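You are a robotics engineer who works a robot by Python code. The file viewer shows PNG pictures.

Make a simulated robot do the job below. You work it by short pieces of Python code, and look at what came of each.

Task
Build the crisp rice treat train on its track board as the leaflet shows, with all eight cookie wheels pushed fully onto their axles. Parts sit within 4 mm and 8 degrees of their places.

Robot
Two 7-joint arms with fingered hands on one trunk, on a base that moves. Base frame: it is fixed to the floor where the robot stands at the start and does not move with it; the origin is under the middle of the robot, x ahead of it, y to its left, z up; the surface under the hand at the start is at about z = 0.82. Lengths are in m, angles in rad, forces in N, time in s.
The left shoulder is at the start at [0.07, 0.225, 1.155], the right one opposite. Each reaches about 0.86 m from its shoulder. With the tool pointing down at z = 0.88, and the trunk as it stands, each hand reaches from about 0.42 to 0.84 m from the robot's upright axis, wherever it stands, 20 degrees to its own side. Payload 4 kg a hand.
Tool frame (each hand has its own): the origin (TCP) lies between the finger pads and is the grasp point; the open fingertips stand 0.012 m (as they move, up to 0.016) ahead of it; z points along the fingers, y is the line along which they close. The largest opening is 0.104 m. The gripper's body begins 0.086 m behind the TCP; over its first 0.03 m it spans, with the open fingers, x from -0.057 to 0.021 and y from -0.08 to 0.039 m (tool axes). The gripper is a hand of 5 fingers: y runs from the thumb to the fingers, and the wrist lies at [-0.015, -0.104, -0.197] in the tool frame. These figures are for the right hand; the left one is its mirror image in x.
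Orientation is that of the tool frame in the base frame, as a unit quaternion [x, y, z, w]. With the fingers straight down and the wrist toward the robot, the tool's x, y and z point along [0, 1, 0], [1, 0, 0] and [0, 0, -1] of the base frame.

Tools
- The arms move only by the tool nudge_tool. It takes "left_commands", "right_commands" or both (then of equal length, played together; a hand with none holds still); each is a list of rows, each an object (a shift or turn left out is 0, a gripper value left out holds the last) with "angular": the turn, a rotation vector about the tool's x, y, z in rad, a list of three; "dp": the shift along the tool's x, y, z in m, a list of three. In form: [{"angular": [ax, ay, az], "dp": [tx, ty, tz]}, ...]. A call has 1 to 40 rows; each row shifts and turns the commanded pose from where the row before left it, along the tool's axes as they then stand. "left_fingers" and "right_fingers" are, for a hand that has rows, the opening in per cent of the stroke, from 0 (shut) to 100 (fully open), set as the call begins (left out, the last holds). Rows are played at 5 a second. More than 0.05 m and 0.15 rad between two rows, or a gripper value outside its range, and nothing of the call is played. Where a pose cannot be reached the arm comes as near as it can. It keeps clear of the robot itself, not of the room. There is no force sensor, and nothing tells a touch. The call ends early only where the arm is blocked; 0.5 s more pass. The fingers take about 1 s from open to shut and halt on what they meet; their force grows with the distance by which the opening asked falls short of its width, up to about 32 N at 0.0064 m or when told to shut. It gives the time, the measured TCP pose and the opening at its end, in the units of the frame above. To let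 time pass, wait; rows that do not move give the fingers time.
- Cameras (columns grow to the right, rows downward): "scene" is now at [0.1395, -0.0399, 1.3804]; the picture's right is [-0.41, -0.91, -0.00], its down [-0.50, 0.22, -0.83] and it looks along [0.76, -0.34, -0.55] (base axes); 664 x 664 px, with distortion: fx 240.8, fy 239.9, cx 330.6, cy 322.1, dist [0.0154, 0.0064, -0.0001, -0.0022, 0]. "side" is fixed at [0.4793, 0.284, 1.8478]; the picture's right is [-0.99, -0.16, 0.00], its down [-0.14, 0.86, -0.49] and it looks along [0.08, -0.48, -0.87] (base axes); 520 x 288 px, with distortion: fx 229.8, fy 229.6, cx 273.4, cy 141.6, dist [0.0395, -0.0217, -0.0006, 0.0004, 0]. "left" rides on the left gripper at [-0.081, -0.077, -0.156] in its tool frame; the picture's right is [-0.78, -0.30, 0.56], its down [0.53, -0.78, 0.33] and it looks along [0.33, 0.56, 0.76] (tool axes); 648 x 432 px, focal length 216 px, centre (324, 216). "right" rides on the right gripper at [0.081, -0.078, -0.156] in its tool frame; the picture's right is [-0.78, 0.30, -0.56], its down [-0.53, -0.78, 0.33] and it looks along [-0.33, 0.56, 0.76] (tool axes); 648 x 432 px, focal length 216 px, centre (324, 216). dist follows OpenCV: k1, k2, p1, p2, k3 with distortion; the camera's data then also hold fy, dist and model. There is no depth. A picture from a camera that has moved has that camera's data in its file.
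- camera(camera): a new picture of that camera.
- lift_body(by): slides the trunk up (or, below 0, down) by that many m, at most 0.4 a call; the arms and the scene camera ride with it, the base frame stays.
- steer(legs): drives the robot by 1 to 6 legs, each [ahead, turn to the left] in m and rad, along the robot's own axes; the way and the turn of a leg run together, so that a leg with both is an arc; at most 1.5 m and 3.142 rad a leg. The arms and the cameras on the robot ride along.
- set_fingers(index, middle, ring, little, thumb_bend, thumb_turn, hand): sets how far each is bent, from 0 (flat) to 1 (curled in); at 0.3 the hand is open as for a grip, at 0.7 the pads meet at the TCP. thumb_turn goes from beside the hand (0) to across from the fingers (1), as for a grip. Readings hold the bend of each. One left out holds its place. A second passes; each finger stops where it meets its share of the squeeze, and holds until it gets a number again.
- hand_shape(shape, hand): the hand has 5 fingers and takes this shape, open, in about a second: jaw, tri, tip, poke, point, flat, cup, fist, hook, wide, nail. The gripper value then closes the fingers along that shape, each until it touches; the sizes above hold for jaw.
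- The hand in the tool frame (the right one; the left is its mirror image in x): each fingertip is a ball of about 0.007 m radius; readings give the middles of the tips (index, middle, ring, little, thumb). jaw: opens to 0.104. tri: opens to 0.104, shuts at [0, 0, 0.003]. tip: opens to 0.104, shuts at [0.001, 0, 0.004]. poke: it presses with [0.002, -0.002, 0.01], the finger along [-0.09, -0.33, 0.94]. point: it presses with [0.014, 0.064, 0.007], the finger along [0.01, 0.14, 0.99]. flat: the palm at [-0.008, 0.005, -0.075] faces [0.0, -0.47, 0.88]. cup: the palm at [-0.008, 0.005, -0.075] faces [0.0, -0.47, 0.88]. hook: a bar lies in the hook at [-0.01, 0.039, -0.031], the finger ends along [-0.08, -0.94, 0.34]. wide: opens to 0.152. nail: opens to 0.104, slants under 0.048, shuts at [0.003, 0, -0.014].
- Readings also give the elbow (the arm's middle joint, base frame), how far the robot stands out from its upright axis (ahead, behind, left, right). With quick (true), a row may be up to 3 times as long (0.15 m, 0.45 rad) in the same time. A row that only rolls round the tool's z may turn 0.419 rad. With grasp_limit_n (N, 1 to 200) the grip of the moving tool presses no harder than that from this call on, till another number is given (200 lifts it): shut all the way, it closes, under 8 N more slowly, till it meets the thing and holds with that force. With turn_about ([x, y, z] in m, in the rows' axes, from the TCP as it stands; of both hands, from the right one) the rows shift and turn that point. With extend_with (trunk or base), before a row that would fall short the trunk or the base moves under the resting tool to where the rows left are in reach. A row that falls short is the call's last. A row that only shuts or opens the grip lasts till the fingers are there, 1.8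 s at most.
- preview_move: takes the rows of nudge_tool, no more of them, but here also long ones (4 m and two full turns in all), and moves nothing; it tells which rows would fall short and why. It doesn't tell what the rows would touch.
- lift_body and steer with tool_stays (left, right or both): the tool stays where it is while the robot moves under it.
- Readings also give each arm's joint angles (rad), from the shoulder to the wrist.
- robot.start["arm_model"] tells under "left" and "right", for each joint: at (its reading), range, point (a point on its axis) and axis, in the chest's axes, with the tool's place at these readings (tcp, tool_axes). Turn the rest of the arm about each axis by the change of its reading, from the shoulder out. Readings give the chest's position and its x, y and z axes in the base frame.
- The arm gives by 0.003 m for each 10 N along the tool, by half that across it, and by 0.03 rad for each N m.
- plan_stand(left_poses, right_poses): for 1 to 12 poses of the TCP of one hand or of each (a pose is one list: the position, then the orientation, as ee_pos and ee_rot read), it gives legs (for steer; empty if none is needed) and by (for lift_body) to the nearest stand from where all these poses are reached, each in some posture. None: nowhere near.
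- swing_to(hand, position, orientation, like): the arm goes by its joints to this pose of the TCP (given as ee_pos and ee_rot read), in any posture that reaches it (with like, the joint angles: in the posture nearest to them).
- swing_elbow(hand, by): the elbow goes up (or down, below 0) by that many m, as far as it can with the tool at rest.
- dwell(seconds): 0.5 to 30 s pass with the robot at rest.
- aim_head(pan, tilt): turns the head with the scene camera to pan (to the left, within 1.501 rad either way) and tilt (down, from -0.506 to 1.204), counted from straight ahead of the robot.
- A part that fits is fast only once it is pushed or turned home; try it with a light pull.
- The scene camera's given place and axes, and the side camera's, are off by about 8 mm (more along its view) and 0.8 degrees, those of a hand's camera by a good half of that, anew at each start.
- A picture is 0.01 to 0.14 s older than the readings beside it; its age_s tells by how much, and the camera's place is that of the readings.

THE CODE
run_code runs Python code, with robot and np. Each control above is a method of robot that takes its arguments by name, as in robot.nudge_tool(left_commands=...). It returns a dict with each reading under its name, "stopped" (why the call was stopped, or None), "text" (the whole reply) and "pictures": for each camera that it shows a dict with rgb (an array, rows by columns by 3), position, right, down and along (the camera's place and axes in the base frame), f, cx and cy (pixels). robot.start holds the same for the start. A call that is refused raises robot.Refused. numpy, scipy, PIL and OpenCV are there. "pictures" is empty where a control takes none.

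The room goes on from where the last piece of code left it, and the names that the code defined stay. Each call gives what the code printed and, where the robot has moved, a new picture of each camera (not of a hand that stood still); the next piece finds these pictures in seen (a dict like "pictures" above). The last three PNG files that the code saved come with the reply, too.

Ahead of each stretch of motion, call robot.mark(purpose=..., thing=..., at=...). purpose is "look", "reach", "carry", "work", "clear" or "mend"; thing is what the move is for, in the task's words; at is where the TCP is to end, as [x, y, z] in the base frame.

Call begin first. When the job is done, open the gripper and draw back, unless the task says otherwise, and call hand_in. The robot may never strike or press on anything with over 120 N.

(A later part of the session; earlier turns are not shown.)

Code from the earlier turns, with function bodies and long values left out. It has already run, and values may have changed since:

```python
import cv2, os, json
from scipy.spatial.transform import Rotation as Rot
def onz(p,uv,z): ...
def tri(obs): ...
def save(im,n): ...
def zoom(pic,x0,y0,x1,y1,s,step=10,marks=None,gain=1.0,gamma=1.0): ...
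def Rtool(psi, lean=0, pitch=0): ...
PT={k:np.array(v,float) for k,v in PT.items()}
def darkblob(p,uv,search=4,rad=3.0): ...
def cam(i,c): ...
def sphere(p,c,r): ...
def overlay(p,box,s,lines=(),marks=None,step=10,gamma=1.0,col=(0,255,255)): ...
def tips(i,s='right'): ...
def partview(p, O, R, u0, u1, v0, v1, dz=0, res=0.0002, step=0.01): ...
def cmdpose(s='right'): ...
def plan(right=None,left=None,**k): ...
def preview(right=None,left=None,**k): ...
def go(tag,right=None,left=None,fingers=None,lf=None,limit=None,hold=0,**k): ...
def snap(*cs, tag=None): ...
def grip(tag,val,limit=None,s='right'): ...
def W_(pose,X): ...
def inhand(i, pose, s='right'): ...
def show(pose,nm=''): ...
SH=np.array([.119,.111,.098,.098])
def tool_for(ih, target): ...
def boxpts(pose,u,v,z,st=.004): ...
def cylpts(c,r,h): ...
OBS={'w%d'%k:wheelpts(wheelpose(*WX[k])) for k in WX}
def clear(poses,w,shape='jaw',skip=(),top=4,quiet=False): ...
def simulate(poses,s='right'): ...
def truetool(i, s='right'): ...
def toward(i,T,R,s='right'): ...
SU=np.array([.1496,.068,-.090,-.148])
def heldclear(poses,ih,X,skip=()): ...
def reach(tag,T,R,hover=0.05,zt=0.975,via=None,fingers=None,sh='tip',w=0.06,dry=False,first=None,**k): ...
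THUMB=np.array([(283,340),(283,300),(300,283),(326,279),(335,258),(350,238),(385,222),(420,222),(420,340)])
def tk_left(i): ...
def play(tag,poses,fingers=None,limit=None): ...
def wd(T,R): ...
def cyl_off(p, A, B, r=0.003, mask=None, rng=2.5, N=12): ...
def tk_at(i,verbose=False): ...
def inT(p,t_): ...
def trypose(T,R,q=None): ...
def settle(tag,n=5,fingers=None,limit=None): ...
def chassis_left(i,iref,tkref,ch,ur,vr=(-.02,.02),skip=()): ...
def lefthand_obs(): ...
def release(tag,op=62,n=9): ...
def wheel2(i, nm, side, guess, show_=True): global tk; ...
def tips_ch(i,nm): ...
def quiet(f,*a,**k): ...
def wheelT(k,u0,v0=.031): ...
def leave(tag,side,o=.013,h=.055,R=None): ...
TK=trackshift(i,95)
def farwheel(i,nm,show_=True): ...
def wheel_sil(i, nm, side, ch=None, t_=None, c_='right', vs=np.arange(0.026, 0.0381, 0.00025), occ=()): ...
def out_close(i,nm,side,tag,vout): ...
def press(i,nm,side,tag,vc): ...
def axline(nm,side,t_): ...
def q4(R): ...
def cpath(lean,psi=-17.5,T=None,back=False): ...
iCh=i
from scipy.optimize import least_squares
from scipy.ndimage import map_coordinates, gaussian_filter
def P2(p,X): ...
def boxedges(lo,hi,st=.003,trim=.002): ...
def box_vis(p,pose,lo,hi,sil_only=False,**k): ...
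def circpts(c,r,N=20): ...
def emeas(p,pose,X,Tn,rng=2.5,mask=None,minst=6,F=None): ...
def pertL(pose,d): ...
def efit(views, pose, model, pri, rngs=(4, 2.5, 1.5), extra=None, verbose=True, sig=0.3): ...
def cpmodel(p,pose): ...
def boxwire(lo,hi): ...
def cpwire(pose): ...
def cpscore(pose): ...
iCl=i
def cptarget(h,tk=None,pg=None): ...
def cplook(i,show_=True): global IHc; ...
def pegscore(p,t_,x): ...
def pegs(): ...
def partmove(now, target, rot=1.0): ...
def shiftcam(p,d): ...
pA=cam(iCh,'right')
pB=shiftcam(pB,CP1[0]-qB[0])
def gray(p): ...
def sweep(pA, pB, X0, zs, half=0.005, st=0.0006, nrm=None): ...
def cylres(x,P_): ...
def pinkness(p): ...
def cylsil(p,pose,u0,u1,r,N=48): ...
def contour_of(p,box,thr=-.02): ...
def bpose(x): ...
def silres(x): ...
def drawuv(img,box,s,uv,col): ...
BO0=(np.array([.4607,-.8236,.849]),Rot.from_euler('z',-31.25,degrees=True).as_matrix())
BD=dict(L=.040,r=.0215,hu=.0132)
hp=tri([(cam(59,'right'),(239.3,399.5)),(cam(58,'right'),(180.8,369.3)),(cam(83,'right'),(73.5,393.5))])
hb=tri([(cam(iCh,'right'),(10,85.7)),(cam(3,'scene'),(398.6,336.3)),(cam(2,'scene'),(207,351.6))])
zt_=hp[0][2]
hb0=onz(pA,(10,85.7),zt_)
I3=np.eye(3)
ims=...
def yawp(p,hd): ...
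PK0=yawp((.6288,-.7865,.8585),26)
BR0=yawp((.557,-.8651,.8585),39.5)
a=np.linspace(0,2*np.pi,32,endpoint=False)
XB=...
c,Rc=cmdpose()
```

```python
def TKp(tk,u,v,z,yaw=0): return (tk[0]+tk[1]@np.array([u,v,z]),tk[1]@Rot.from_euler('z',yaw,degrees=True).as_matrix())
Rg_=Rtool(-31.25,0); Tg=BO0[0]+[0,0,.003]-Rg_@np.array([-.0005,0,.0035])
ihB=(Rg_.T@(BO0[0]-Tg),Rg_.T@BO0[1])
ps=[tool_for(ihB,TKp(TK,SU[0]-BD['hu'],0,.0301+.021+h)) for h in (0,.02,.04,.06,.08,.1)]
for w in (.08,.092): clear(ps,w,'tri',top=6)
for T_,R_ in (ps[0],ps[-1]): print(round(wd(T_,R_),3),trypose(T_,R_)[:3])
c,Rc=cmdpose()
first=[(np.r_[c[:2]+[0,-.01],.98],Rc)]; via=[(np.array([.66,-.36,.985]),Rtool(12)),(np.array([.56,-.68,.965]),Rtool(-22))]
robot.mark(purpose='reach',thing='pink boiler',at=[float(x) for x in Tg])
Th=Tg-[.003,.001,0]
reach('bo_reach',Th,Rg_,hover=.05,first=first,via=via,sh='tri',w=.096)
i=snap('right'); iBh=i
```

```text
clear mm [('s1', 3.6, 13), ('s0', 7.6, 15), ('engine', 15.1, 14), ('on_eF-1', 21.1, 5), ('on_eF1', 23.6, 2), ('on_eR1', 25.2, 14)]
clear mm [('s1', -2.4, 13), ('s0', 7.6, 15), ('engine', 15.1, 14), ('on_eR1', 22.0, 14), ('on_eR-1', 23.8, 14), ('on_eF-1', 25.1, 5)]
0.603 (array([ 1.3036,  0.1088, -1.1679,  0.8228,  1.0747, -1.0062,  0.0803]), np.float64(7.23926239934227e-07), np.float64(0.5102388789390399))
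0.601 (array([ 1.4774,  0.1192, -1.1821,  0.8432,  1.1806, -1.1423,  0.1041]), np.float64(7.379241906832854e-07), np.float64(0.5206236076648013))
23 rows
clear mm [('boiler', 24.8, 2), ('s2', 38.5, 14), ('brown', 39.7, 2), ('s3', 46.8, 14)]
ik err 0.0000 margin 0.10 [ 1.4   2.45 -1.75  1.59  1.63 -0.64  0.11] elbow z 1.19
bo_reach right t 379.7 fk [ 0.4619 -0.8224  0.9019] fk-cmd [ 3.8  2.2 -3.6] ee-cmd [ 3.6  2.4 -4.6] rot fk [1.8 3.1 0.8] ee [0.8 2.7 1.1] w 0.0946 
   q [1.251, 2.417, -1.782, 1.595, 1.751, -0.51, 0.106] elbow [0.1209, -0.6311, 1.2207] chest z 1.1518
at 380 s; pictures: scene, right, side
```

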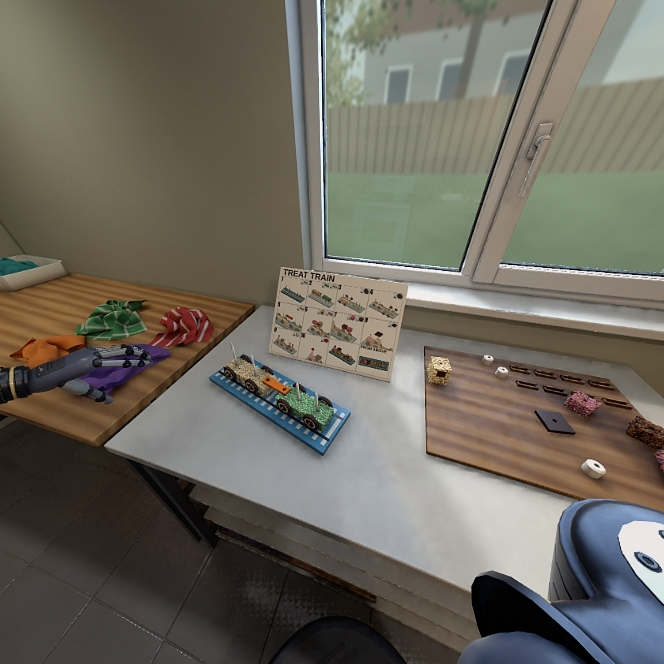

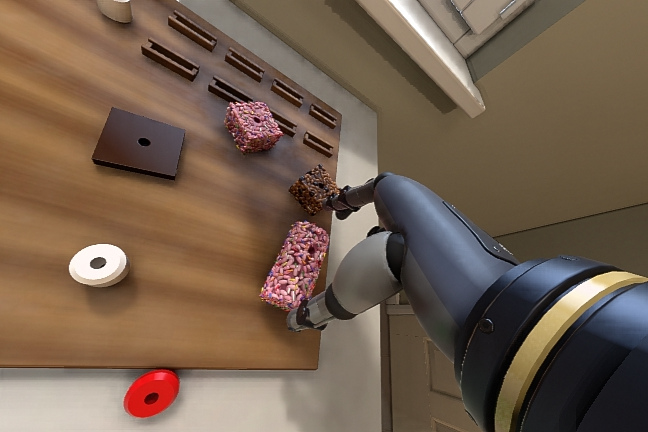

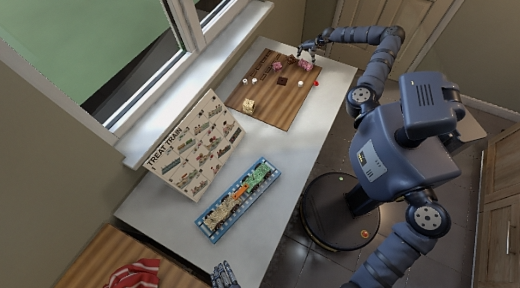

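```python
def cylsurf(a0=-50,a1=70,r=.0218,u0=-.037,u1=.037,st=.001):
    U,A=np.meshgrid(np.arange(u0,u1,st),np.radians(np.arange(a0,a1,np.degrees(st/r))))
    return np.c_[U.ravel(),r*np.sin(A.ravel()),r*np.cos(A.ravel())]   # angle from the top toward +v
def texfit(pref,poseref,pnew,pose,X,pri,scales=(1.5,.7),mask=None,maskref=None,verbose=True,extra=None):
    d=np.zeros(6); pri=np.array(pri,float)
    def Fe(p,s):
        g=np.log(p['rgb'].astype(np.float32)+12); a=gaussian_filter(g,(s,s,0))-gaussian_filter(g,(s*4,s*4,0))
        return a/(np.sqrt(gaussian_filter((a*a).mean(-1),s*5))[...,None]+.02)
    def S(F,uv): return np.stack([map_coordinates(F[...,c],[uv[:,1],uv[:,0]],order=1,mode='nearest') for c in range(3)],-1)
    ur=P2(pref,W_(poseref,X)); un=P2(pnew,W_(pose,X)); ok=np.ones(len(X),bool)
    for m,uv,p in ((maskref,ur,pref),(mask,un,pnew)):
        H,W=p['rgb'].shape[:2]; ok&=(uv[:,0]>2)&(uv[:,0]<W-3)&(uv[:,1]>2)&(uv[:,1]<H-3)
        if m is not None: ok&=~(m[np.clip(uv[:,1].round().astype(int),0,H-1),np.clip(uv[:,0].round().astype(int),0,W-1)]>0)
    X=X[ok]; ur=ur[ok]
    ratio=np.sqrt(np.linalg.det(np.cov(ur.T))**.5/np.linalg.det(np.cov(un[ok].T))**.5)
    npx=cv2.contourArea(cv2.convexHull((un[ok] if ratio>1 else ur).astype(np.float32)))
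    for s in scales:
        A=S(Fe(pref,s*max(ratio,1)),ur); F=Fe(pnew,s*max(1/ratio,1)); wt=np.sqrt(npx/(12*s*s)/A.size)/.7
        def f(d):
            q=pertL(pose,d); return np.r_[(S(F,P2(pnew,W_(q,X)))-A).ravel()*wt,d/pri,extra(q) if extra else []]
        sc=np.array([1e-3]*3+[2e-2]*3)
        r=least_squares(lambda y:f((y-10)*sc),d/sc+10,diff_step=5e-3,max_nfev=25); d=(r.x-10)*sc
    q=pertL(pose,d); B=S(F,P2(pnew,W_(q,X))); ncc=np.corrcoef(A.ravel(),B.ravel())[0,1]
    sd=np.sqrt(np.diag(np.linalg.inv(r.jac.T@r.jac)))*sc
    if verbose: print('texfit ncc %.2f n %d'%(ncc,len(X)),'d',np.round(d*1e3,1),'sd',np.round(sd*1e3,1))
    return q,ncc
p=cam(iBh,'right')
XT=cylsurf(-15,75)
BO1,n_=texfit(pB,BO0,p,BO0,XT,(.003,.003,.002,.01,.01,.02),scales=(2.5,1.4,.8))
show(BO1,'boiler')
def bowire(pose):
    a=np.linspace(0,2*np.pi,41); r=.0225
    L=[W_(pose,np.c_[np.full(41,u),r*np.cos(a),r*np.sin(a)]) for u in (-.0405,.0405)]
    h=circpts((BD['hu'],0,.0205),.004,24)[0]; L.append(W_(pose,np.vstack([h,h[:1]])))
    L.append(W_(pose,np.array([[BD['hu'],0,.0205],[BD['hu'],0,-.0205]])))
    return L
save(np.hstack([zoom(p,250,205,345,320,8),overlay(p,(250,205,345,320),8,lines=bowire(BO1))]),'a.png')
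for k in ('roof','m3','red'): print(k,np.round(P2(p,PT[k])[0],1), darkblob(p,P2(p,PT[k])[0]))
```

```text
texfit ncc 0.91 n 2590 d [ 0.4 -1.2 -1.7  2.2  1.7 -1. ] sd [0.4 0.3 0.6 8.4 7.2 4.2]
boiler [ 0.4604 -0.8248  0.8473] ypr [-31.31   0.1    0.13]
roof [142.1 142.2] [142.0443 140.9576]
m3 [ 94.3 263.8] [ 94.8407 260.6443]
red [149.5 398.9] [149.5324 397.0599]
at 380 s; pictures: a.png
```

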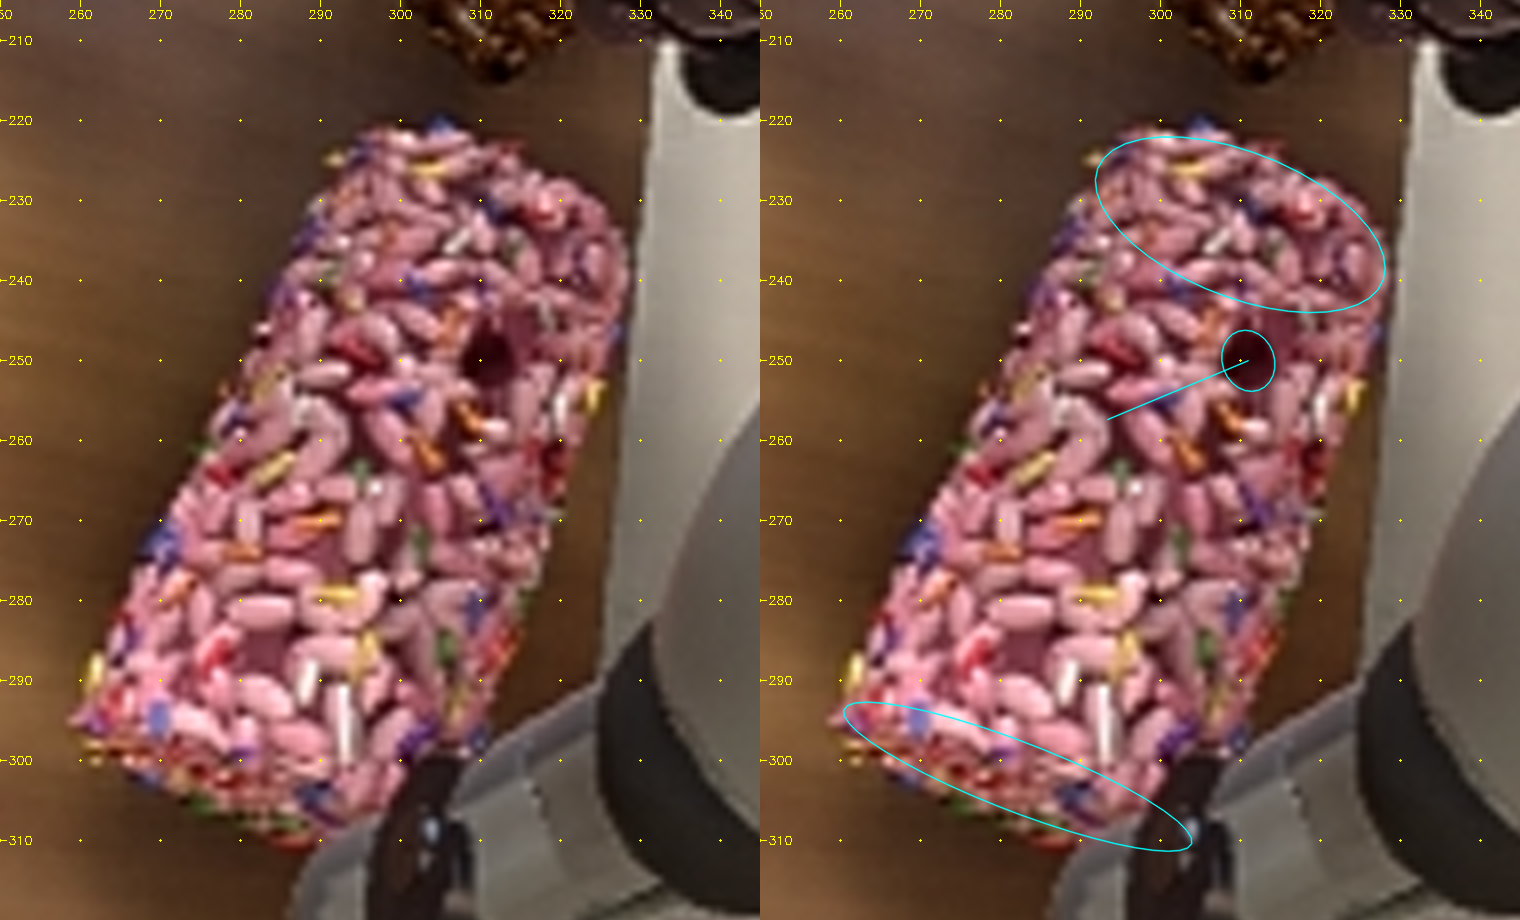

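```python
Rg_=Rtool(-31.3,0); Tg=BO1[0]+[0,0,.0045]-Rg_@np.array([-.0005,-.001,.0035])
tg=toward(iBh,Tg,Rg_)
wp=[(np.r_[tg[0][:2],tg[0][2]+.028],tg[1]),tg]
r=go('bo_down',right=wp,v=.07,blend=.01)
i=snap('right'); iBd=i; p=cam(i,'right')
BO2,n_=texfit(pB,BO0,p,BO1,XT,(.003,.003,.002,.005,.005,.01),scales=(2.5,1.4,.8),mask=THUMB if getattr(THUMB,'shape',None)==(432,648) else None); show(BO2,'boiler')
tp=tips(i); print('tips in boiler frame mm\n',np.round((tp-BO2[0])@BO2[1]*1e3,1)[[0,1,4]])
save(overlay(p,(265,180,375,345),6,lines=bowire(BO2)),'a.png')
```

```text
bo_down right t 381.1 fk [ 0.4608 -0.8251  0.856 ] fk-cmd [ 3.2  1.8 -2.9] ee-cmd [ 3.6  2.8 -2.6] rot fk [3.8 5.5 1. ] ee [3.5 4.1 3. ] w 0.0946 
   q [1.314, 2.365, -1.916, 1.55, 1.714, -0.417, 0.115] elbow [0.1325, -0.6387, 1.2026] chest z 1.1518
texfit ncc 0.89 n 2590 d [ 1.  -0.7  0.6 -0.3 -2.4  0.3] sd [0.2 0.2 0.3 4.5 3.9 2.8]
boiler [ 0.4609 -0.8259  0.8479] ypr [-31.29  -0.04   0.11]
tips in boiler frame mm
 [[ 53.2   9.3   4.3]
 [ 54.   -7.9   3.6]
 [-56.7   0.1   6.4]]
at 381 s; pictures: scene, right, side, a.png
```

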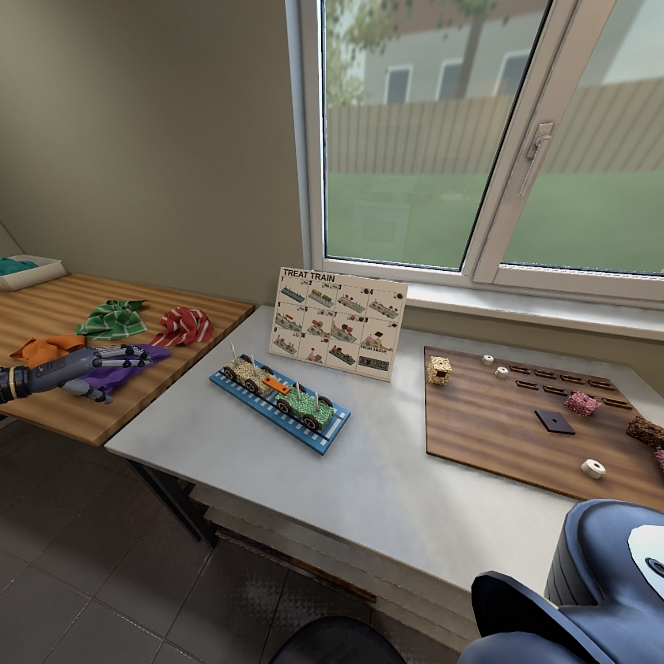

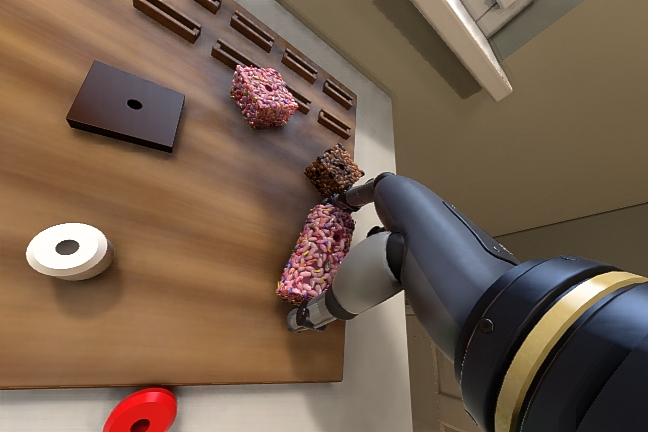

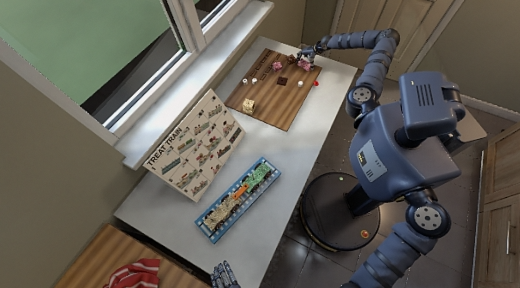

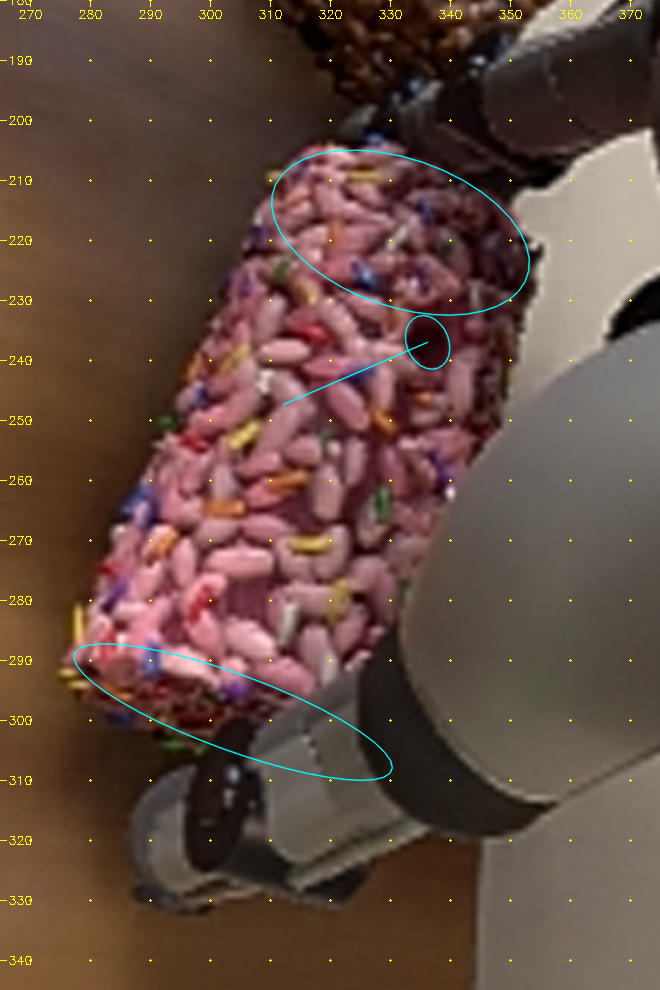

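```python
r=grip('bo_grip',0,16)
r=settle('bo_grip2',3)
i=snap('right'); iBg=i; p=cam(i,'right')
XT2=cylsurf(-10,80,u0=-.036,u1=.034)
TM=THUMB if getattr(THUMB,'shape',None)==(432,648) else None; print(type(THUMB),TM is None)
BO3,n_=texfit(cam(iBd,'right'),BO2,p,BO2,XT2,(.003,.003,.002,.05,.03,.03),scales=(2.5,1.4,.8),mask=TM,maskref=TM); show(BO3,'boiler')
tp=tips(i); print('tips in boiler frame mm\n',np.round((tp-BO3[0])@BO3[1]*1e3,1)[[0,1,4]])
IHb=inhand(i,BO3); print(np.round(IHb[0]*1e3,1))
save(overlay(p,(265,180,375,345),6,lines=bowire(BO3)),'a.png')
OBS.pop('boiler',None)
Tq,Rq=tool_for(IHb,TKp(TK,SU[0]-BD['hu'],0,SH[0]+.0205+.012)); Tq=Tq-np.array([.003,.003,-.001]); print(Tq)
c,Rc=cmdpose()
wp=[(np.r_[c[:2],.93],Rc),(np.array([.56,-.66,.985]),Rtool(-20)),(np.array([.655,-.33,1.015]),Rtool(15)),(np.r_[Tq[:2]-[.025,.04],1.015],Rtool(52)),(Tq+[0,0,.012],Rq),(Tq,Rq)]
pl=plan(wp,blend=.025)['right']; print(len(pl)); clear(pl[1:],.08,'tri',top=6); simulate(pl); heldclear(pl[2:],IHb,XB)
preview(wp,blend=.025)
```

```text
bo_grip right t 381.8 fk [ 0.4611 -0.8247  0.8561] fk-cmd [ 3.3  2.5 -2.8] ee-cmd [ 3.4  3.1 -2.6] rot fk [3.8 6.4 2.9] ee [2.6 5.8 3. ] w 0.0902 
   q [1.312, 2.365, -1.915, 1.552, 1.714, -0.417, 0.115] elbow [0.1329, -0.6363, 1.202] chest z 1.1518
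   tips [[0.0085, 0.0563, 0.0043], [-0.0086, 0.0473, 0.0041], [-0.0248, -0.0062, -0.0547], [-0.0374, -0.009, -0.0615], [-0.0001, -0.0543, 0.0034]] [0.32, 0.39, 0.95, 0.96, 0.35, 0.98]
bo_grip2 t 382.9 w 0.0865 tips [[0.0083, 0.0509, 0.0049], [-0.0002, -0.0473, 0.0034]] [0.35, 0.4, 1.0, 1.0, 0.37, 0.98]
<class 'numpy.ndarray'> True
texfit ncc 0.91 n 2450 d [ 2.6  0.6 -0.2 15.7  3.1 10.3] sd [ 0.3  0.3  0.5 10.7  6.4  3.9]
boiler [ 0.4634 -0.8267  0.8477] ypr [-30.7    0.13   1.01]
tips in boiler frame mm
 [[ 47.9   8.2   3.1]
 [ 42.7  -9.3   4.6]
 [-50.4   0.6   4.8]]
[-0.3  3.1  8.2]
[0.7429 0.1361 0.9949]
28
clear mm [('s0', 36.2, 2), ('s1', 39.6, 14), ('brown', 40.0, 2), ('s2', 81.9, 14), ('s3', 93.7, 14), ('m3', 96.5, 14)]
ik err 0.0000 margin 0.11 [ 1.52  0.16 -1.28  0.91  1.23 -1.12  0.17] elbow z 1.14
held clear mm [('s0', 11.5), ('s1', 29.5), ('brown', 54.5), ('s2', 69.7)]
28 rows: every row is in reach
right fingertips at the last pose, as now bent (base frame): [[0.768, 0.185, 0.988], [0.78, 0.172, 0.989], [0.762, 0.119, 1.055], [0.772, 0.114, 1.062], [0.72, 0.1, 0.989]]
at 383 s; pictures: scene, right, side, a.png
```

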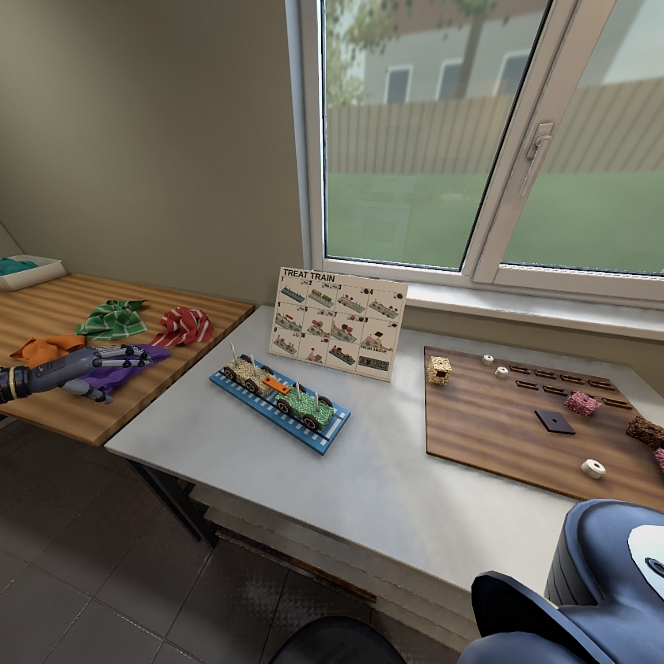

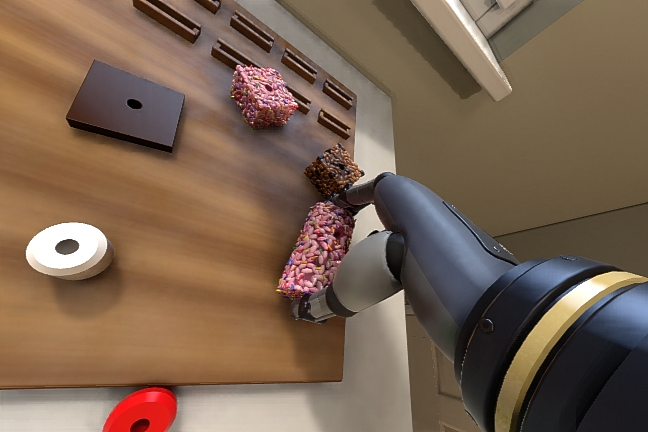

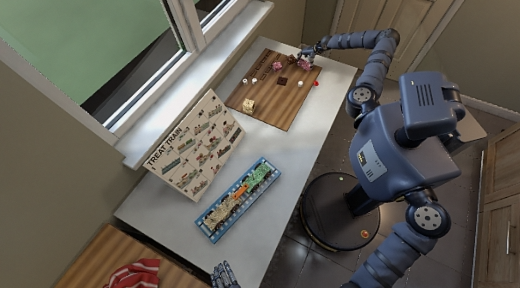

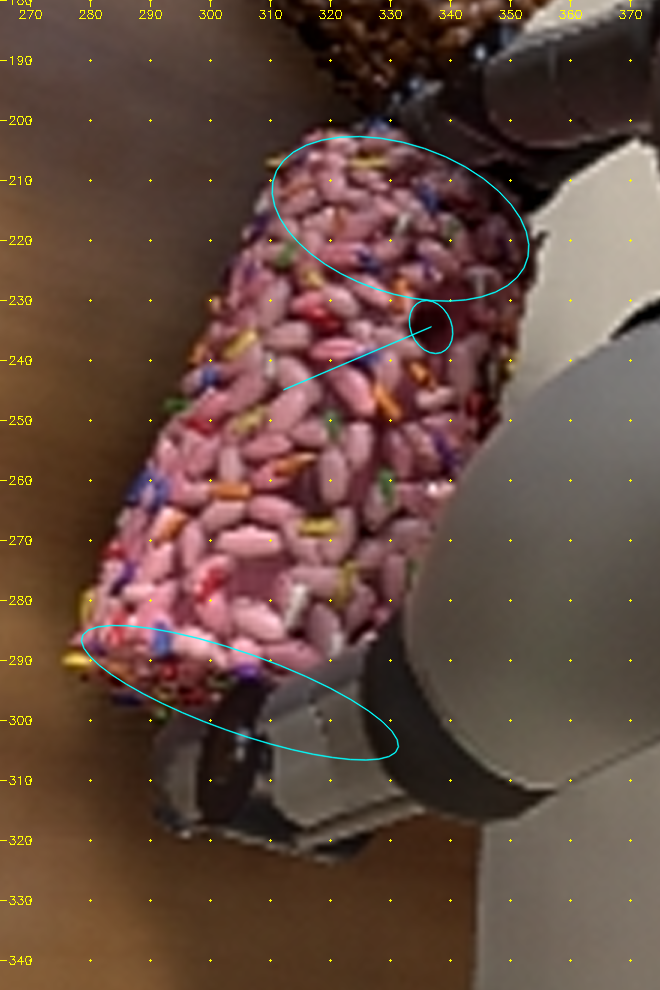

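```python
print(THUMB.shape)
TM=np.zeros((432,648),np.uint8); cv2.fillPoly(TM,[np.array([[331,288],[333,272],[340,256],[352,243],[366,233],[382,229],[378,200],[376,180],[392,170],[450,205],[520,255],[648,270],[648,432],[455,432],[450,360],[405,295],[360,320],[332,322]],np.int32)],1)
robot.mark(purpose='carry',thing='pink boiler',at=[float(x) for x in tool_for(IHb,TKp(TK,SU[0]-BD['hu'],0,.051))[0]])
c,Rc=cmdpose()
r=play('bo_lift',[(c+[0,0,z],Rc) for z in (0,0,.004,.012,.024,.036,.042)])
i=snap('right'); p=cam(i,'right'); tl=truetool(i)
BO4,n_=texfit(cam(iBd,'right'),BO2,p,(tl[0]+tl[1]@IHb[0],tl[1]@IHb[1]),XT2,(.003,.003,.002,.05,.03,.03),scales=(2.5,1.4,.8),mask=TM,maskref=TM); show(BO4,'boiler')
tp=tips(i); print('tips in boiler frame mm\n',np.round((tp-BO4[0])@BO4[1]*1e3,1)[[0,1,4]])
IHb=inhand(i,BO4); print(np.round(IHb[0]*1e3,1)); iBl=i
```

```text
(9, 2)
bo_lift right t 384.7 fk [ 0.46   -0.8256  0.8989] fk-cmd [ 2.3  1.5 -2. ] ee-cmd [ 1.5  2.3 -1.3] rot fk [2.6 5.5 1.4] ee [3.5 4.1 3. ] w 0.0861 
   q [1.265, 2.416, -1.792, 1.583, 1.754, -0.51, 0.091] elbow [0.1211, -0.6267, 1.2183] chest z 1.1518
texfit ncc 0.92 n 2450 d [-0.2  0.2 -0.2  7.2  2.7  0.3] sd [ 0.3  0.3  0.5 10.5  6.5  3.9]
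boiler [ 0.4625 -0.8272  0.8905] ypr [-30.72   0.27   1.42]
tips in boiler frame mm
 [[ 48.    8.9   3.5]
 [ 42.9  -9.5   4.9]
 [-50.2   0.5   4.9]]
[-0.1  2.9  8.4]
at 385 s; pictures: scene, right, side
```

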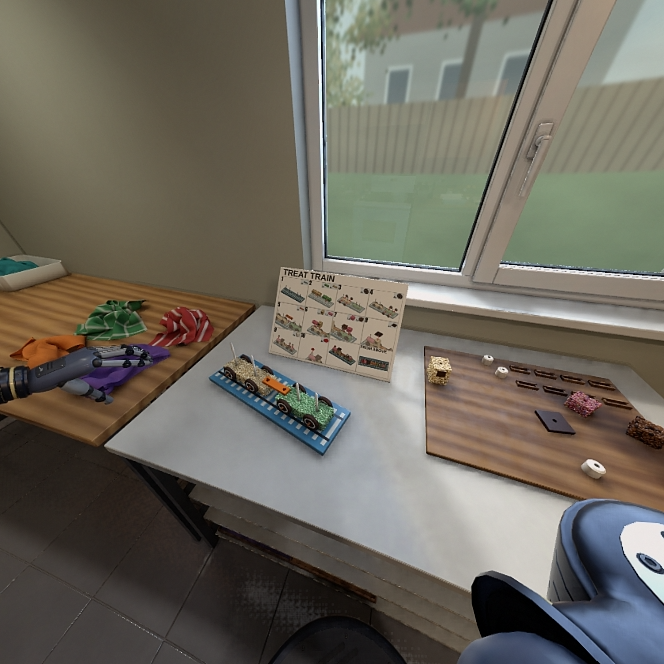

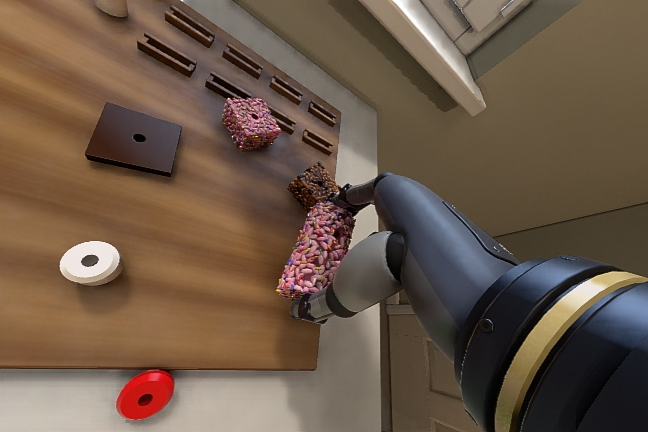

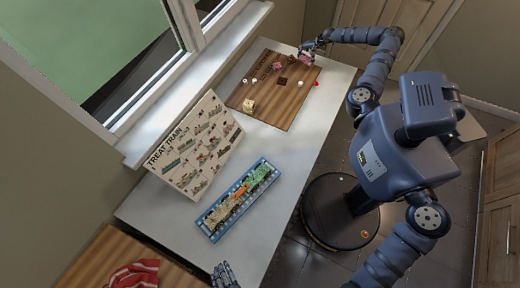

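```python
Tq,Rq=tool_for(IHb,TKp(TK,SU[0]-BD['hu'],0,SH[0]+.0205+.012)); Tq=Tq-np.array([.003,.003,-.002])
c,Rc=cmdpose()
wp=[(np.r_[c[:2]+[.003,.005],.935],Rc),(np.array([.56,-.66,.985]),Rtool(-20)),(np.array([.655,-.33,1.012]),Rtool(15)),(np.r_[Tq[:2]-[.025,.04],1.015],Rtool(52)),(Tq+[0,0,.01],Rq),(Tq,Rq)]
r=go('bo_carry',right=wp,blend=.025)
i=snap('right','left')
def toT(q,t_): return (t_[1].T@(q[0]-t_[0]),t_[1].T@q[1])
def frT(q,t_): return (t_[0]+t_[1]@q[0],t_[1]@q[1])
def stickline(t_,k): return W_(t_,np.array([[SU[k],0,.03],[SU[k],0,SH[k]]]))
def bolook(i,bl=(300,110,420,230)):
    global IHb
    p=cam(i,'right'); tl=truetool(i)
    q,n_=texfit(cam(iBd,'right'),BO2,p,(tl[0]+tl[1]@IHb[0],tl[1]@IHb[1]),XT2,(.002,.002,.001,.03,.02,.02),scales=(1.4,.8),mask=TM,maskref=TM); IHb=inhand(i,q)
    t_=tk_at(i,True); ql=toT(q,t_); hs=W_(ql,np.array([[BD['hu'],0,.0205],[BD['hu'],0,-.0205]]))
    print('in hand',np.round(IHb[0]*1e3,1),'hole top',np.round((hs[0]-[SU[0],0,0])*1e3,1),'bottom',np.round((hs[1]-[SU[0],0,0])*1e3,1),'ypr',np.round(Rot.from_matrix(ql[1]).as_euler('ZYX',degrees=True),1))
    tl_=tk_left(i); pl_=cam(i,'left'); u,v=P2(pl_,frT(ql,tl_)[0])[0].astype(int)
    save(np.hstack([overlay(p,(255,170,385,330),6,lines=bowire(q)+[stickline(t_,0)]),overlay(pl_,(u-60,v-50,u+60,v+70),8,lines=bowire(frT(ql,tl_))+[stickline(tl_,0)])]),'a.png')
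    return q,t_
q,t_=bolook(i)
```

```text
bo_carry right t 390.5 fk [0.7447 0.1403 0.9933] fk-cmd [ 2.2  3.  -2.8] ee-cmd [ 4.4  0.8 -2.1] rot fk [1.4 2.4 5.8] ee [-0.8  1.2  3. ] w 0.0856 
   q [1.379, 0.08, -0.941, 0.887, 0.939, -1.25, 0.073] elbow [0.5369, -0.2068, 1.1036] chest z 1.1534
texfit ncc 0.82 n 2450 d [-0.1  0.1  0.3 28.7  9.7  0.5] sd [ 0.3  0.3  0.4 10.4  6.6  4.2]
track 168 right n 101 mad 0.06 d mm/mrad [ 1.1  2.3 -0.3 -0.2 -0.6  4.4] bias [-0.   -0.02 -0.22] sd [0.1 0.1 0.3 2.7 2.1 0.9]
in hand [0.1 2.8 8.1] hole top [ -0.7  -1.6 171.7] bottom [ -1.1  -0.3 130.7] ypr [0.1 0.6 1.8]
track 168 left n 194 mad 0.11 d mm/mrad [-0.1  0.1 -0.2 -0.2  0.   1.1] bias [ 0.16  0.06 -0.07] sd [0.2 0.4 0.2 1.  0.7 1.7]
at 391 s; pictures: scene, right, side, a.png
```

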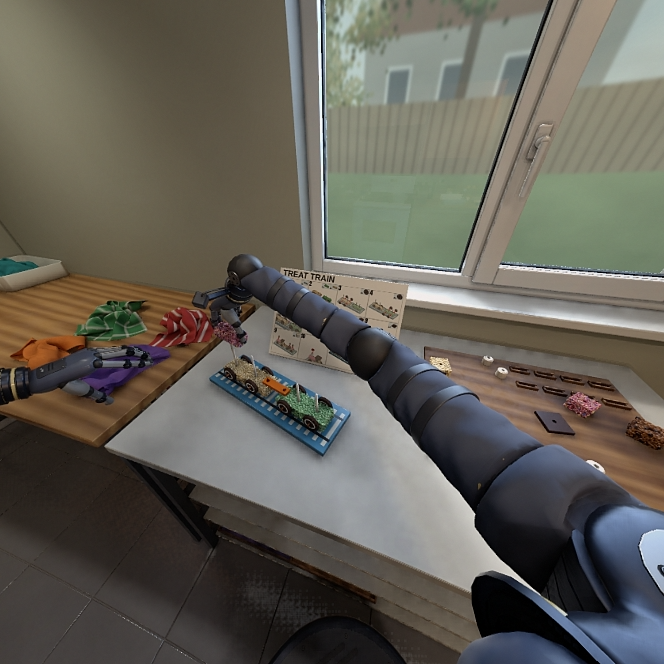

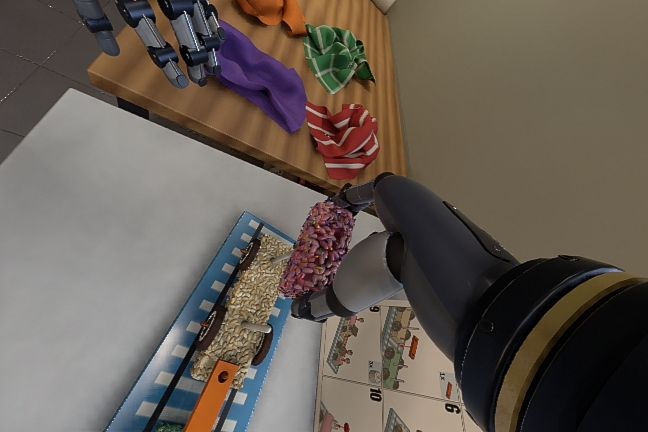

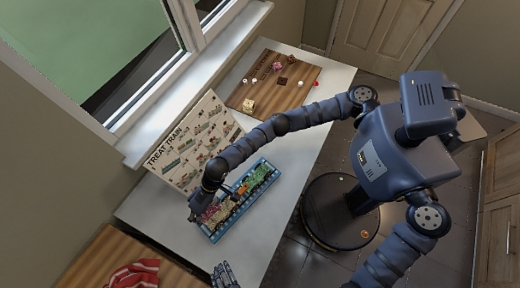

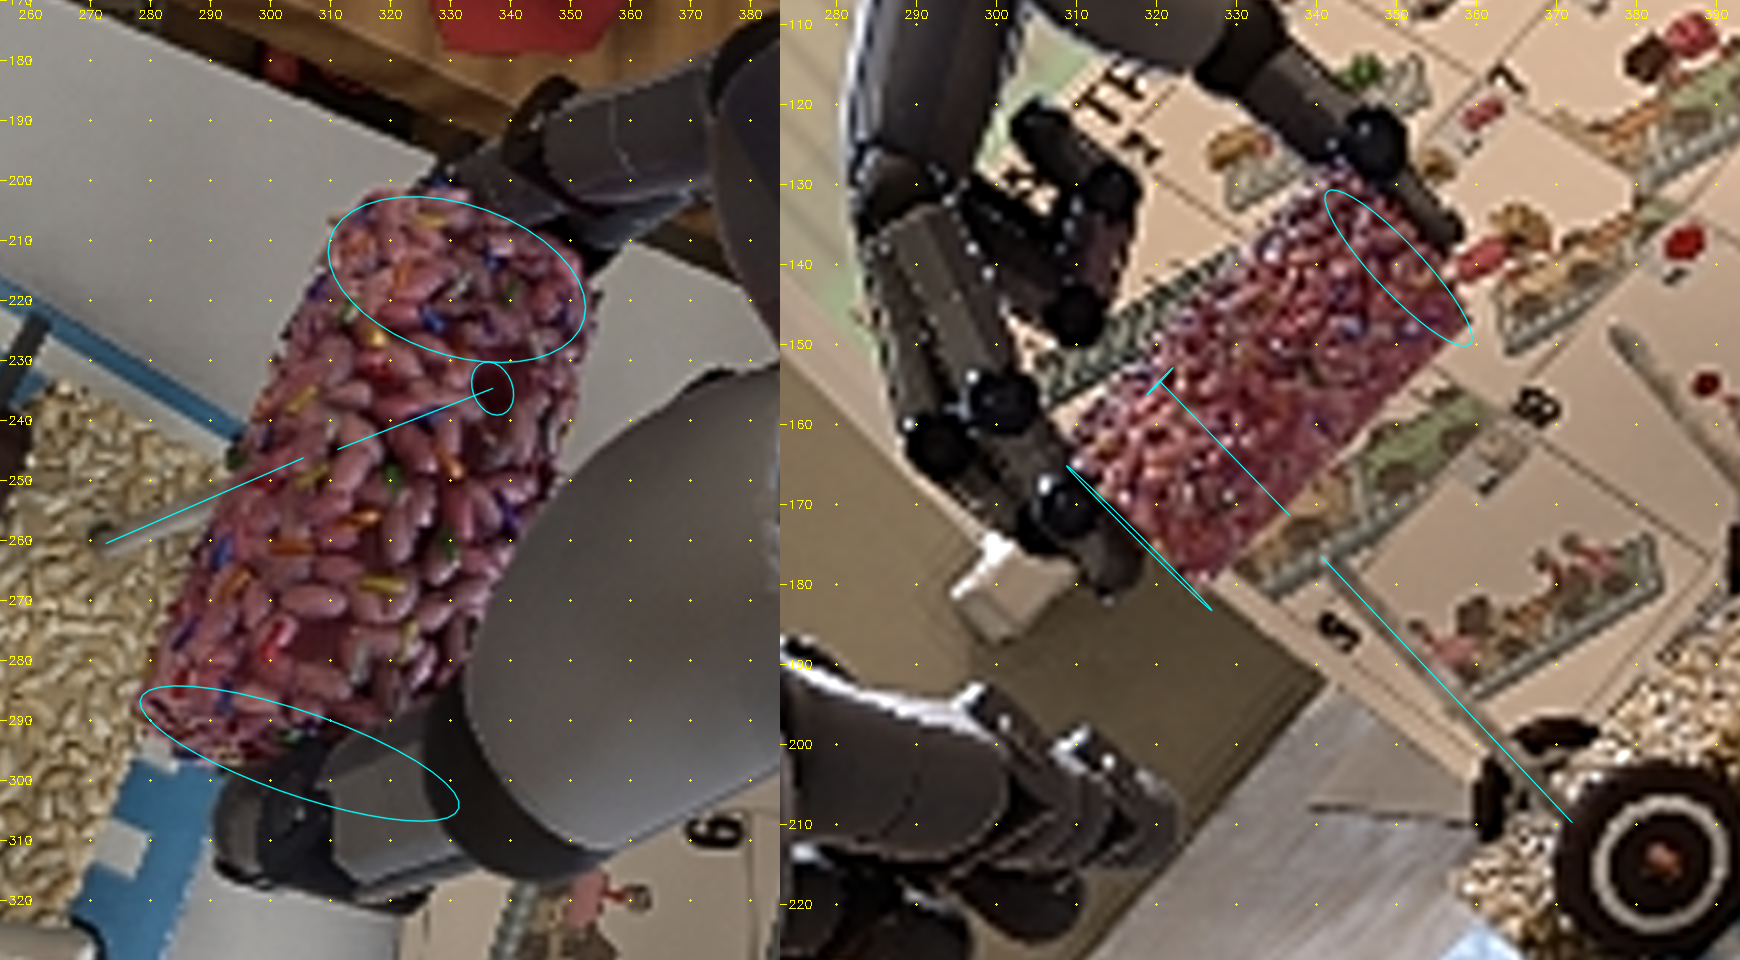

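```python
iBp=i
p=cam(i,'right'); pl_=cam(i,'left'); tl_=tk_left(i)
pR=inT(p,t_); pL=inT(pl_,tl_); print('cams in track',np.round(pR['position'],3),np.round(pL['position'],3))
I0=(np.zeros(3),np.eye(3))
for nm,pp,k,z0,z1 in (('R',pR,0,.036,.075),('R',pR,1,.036,.1),('L',pL,0,.05,.11),('L',pL,1,.05,.1),('L',pL,2,.05,.09)):
    try: print(nm,k,cyl_off(pp,np.array([SU[k],0,z0]),np.array([SU[k],0,z1])))
    except Exception as e: print(nm,k,e)
ql=toT(q,t_)
XL=cylsurf(25,85,u0=-.036,u1=.036)
best=[]
for s_ in (0,.002,.004,.006):
    g=(ql[0]+s_*(pR['position']-ql[0])/np.linalg.norm(pR['position']-ql[0]),ql[1])
    qq,n_=texfit(pB,BO0,pL,g,XL,(.003,.003,.003,.003,.003,.003),scales=(1.0,.6)); print('   ',np.round((qq[0]-ql[0])*1e3,1)); best.append((n_,qq))
qq=max(best,key=lambda a:a[0])[1]
save(np.hstack([zoom(pL,295,115,375,195,11),overlay(pL,(295,115,375,195),11,lines=bowire(qq)+[stickline(I0,0)])]),'a.png')
save(overlay(pR,(225,235,305,345),9,lines=[stickline(I0,0),stickline(I0,1)]),'b.png')
```

```text
track 168 left n 194 mad 0.11 d mm/mrad [-0.1  0.1 -0.2 -0.2  0.   1.1] bias [ 0.16  0.06 -0.07] sd [0.2 0.4 0.2 1.  0.7 1.7]
cams in track [0.054 0.083 0.313] [0.185 0.389 0.197]
R 0 (np.float64(-0.0031824026905401233), array([-0.6539, -0.7566,  0.    ]), 0.0033000000000000004, np.float32(5.415692))
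R 1 (np.float64(-0.0013316340313758834), array([-0.986 , -0.1666,  0.    ]), 0.0033000000000000004, np.float32(4.1317234))
L 0 (np.float64(0.004559591166302293), array([-0.9959,  0.0899,  0.    ]), 0.0024000000000000002, np.float32(11.380393))
L 1 (np.float64(-0.0008482033243734509), array([-0.9575,  0.2884,  0.    ]), 0.0024000000000000002, np.float32(8.02869))
L 2 (np.float64(-0.00013656682430616683), array([-0.8164,  0.5775,  0.    ]), 0.0024000000000000002, np.float32(8.138813))
texfit ncc 0.50 n 1656 d [-2.9 -5.   4.7  0.1  0.8  0.6] sd [0.3 1.8 0.1 3.  2.6 3. ]
    [-2.9 -5.1  4.6]
texfit ncc 0.50 n 1656 d [-2.1 -5.6  3.1  0.1  0.9  0.6] sd [0.3 1.8 0.1 3.  2.6 3. ]
    [-2.8 -4.9  4.6]
texfit ncc 0.50 n 1656 d [-1.1 -5.6  1.6  0.1  0.9  0.7] sd [0.3 1.8 0.1 3.  2.6 3. ]
    [-2.7 -3.9  4.7]
texfit ncc 0.49 n 1656 d [-0.2 -6.1  0.   0.1  0.8  0.7] sd [0.3 1.8 0.1 3.  2.6 3. ]
    [-2.7 -3.6  4.7]
at 391 s; pictures: a.png, b.png
```

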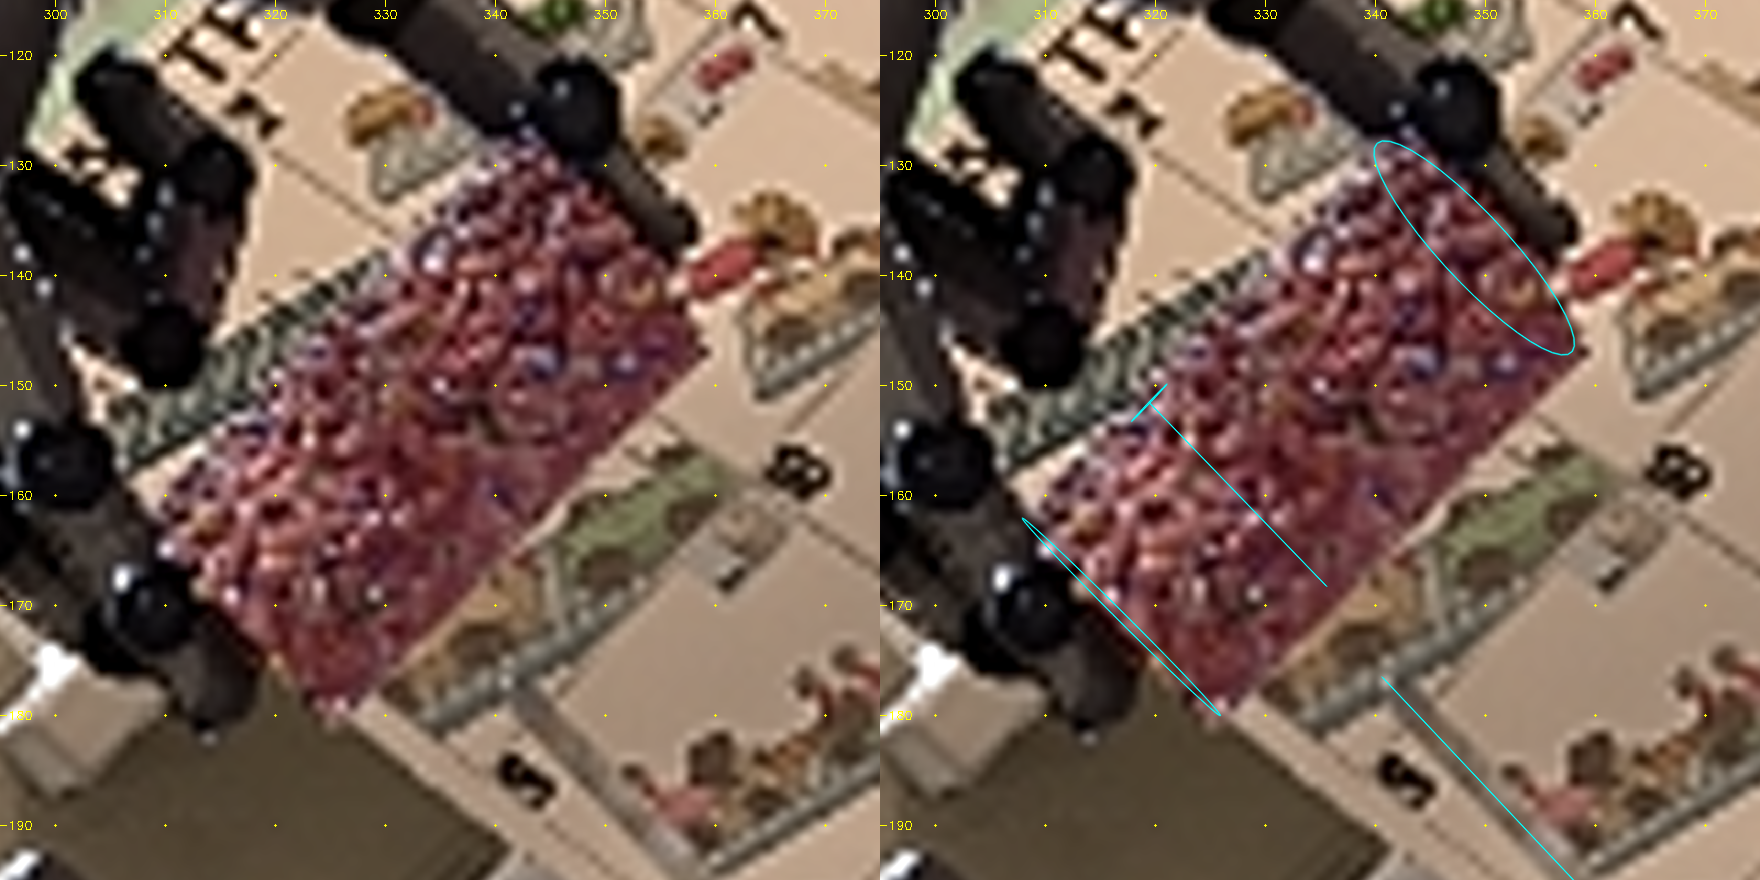

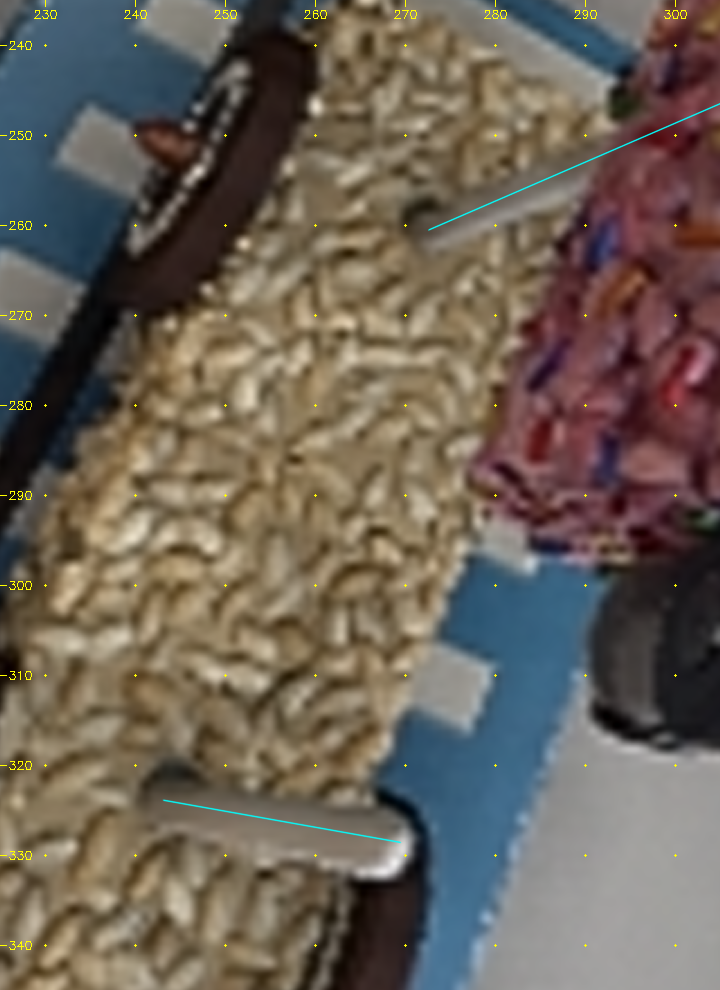

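```python
ims=[]
for k in (iBp,159,158):
    tk_=tk_at(k); tlk=quiet(tk_left,k); pLk=inT(cam(k,'left'),tlk); tp=(tips(k)-tk_[0])@tk_[1]
    u,v=P2(pLk,tp[[0,4]].mean(0))[0].astype(int)
    ims.append(overlay(pLk,(u-40,v-40,u+40,v+40),8,lines=[sphere(pLk,t,.007) for t in tp[[0,1,4]]]+[stickline(I0,j) for j in range(4)],gamma=.55))
save(np.hstack(ims),'a.png')
```

```text
at 391 s; pictures: a.png
```

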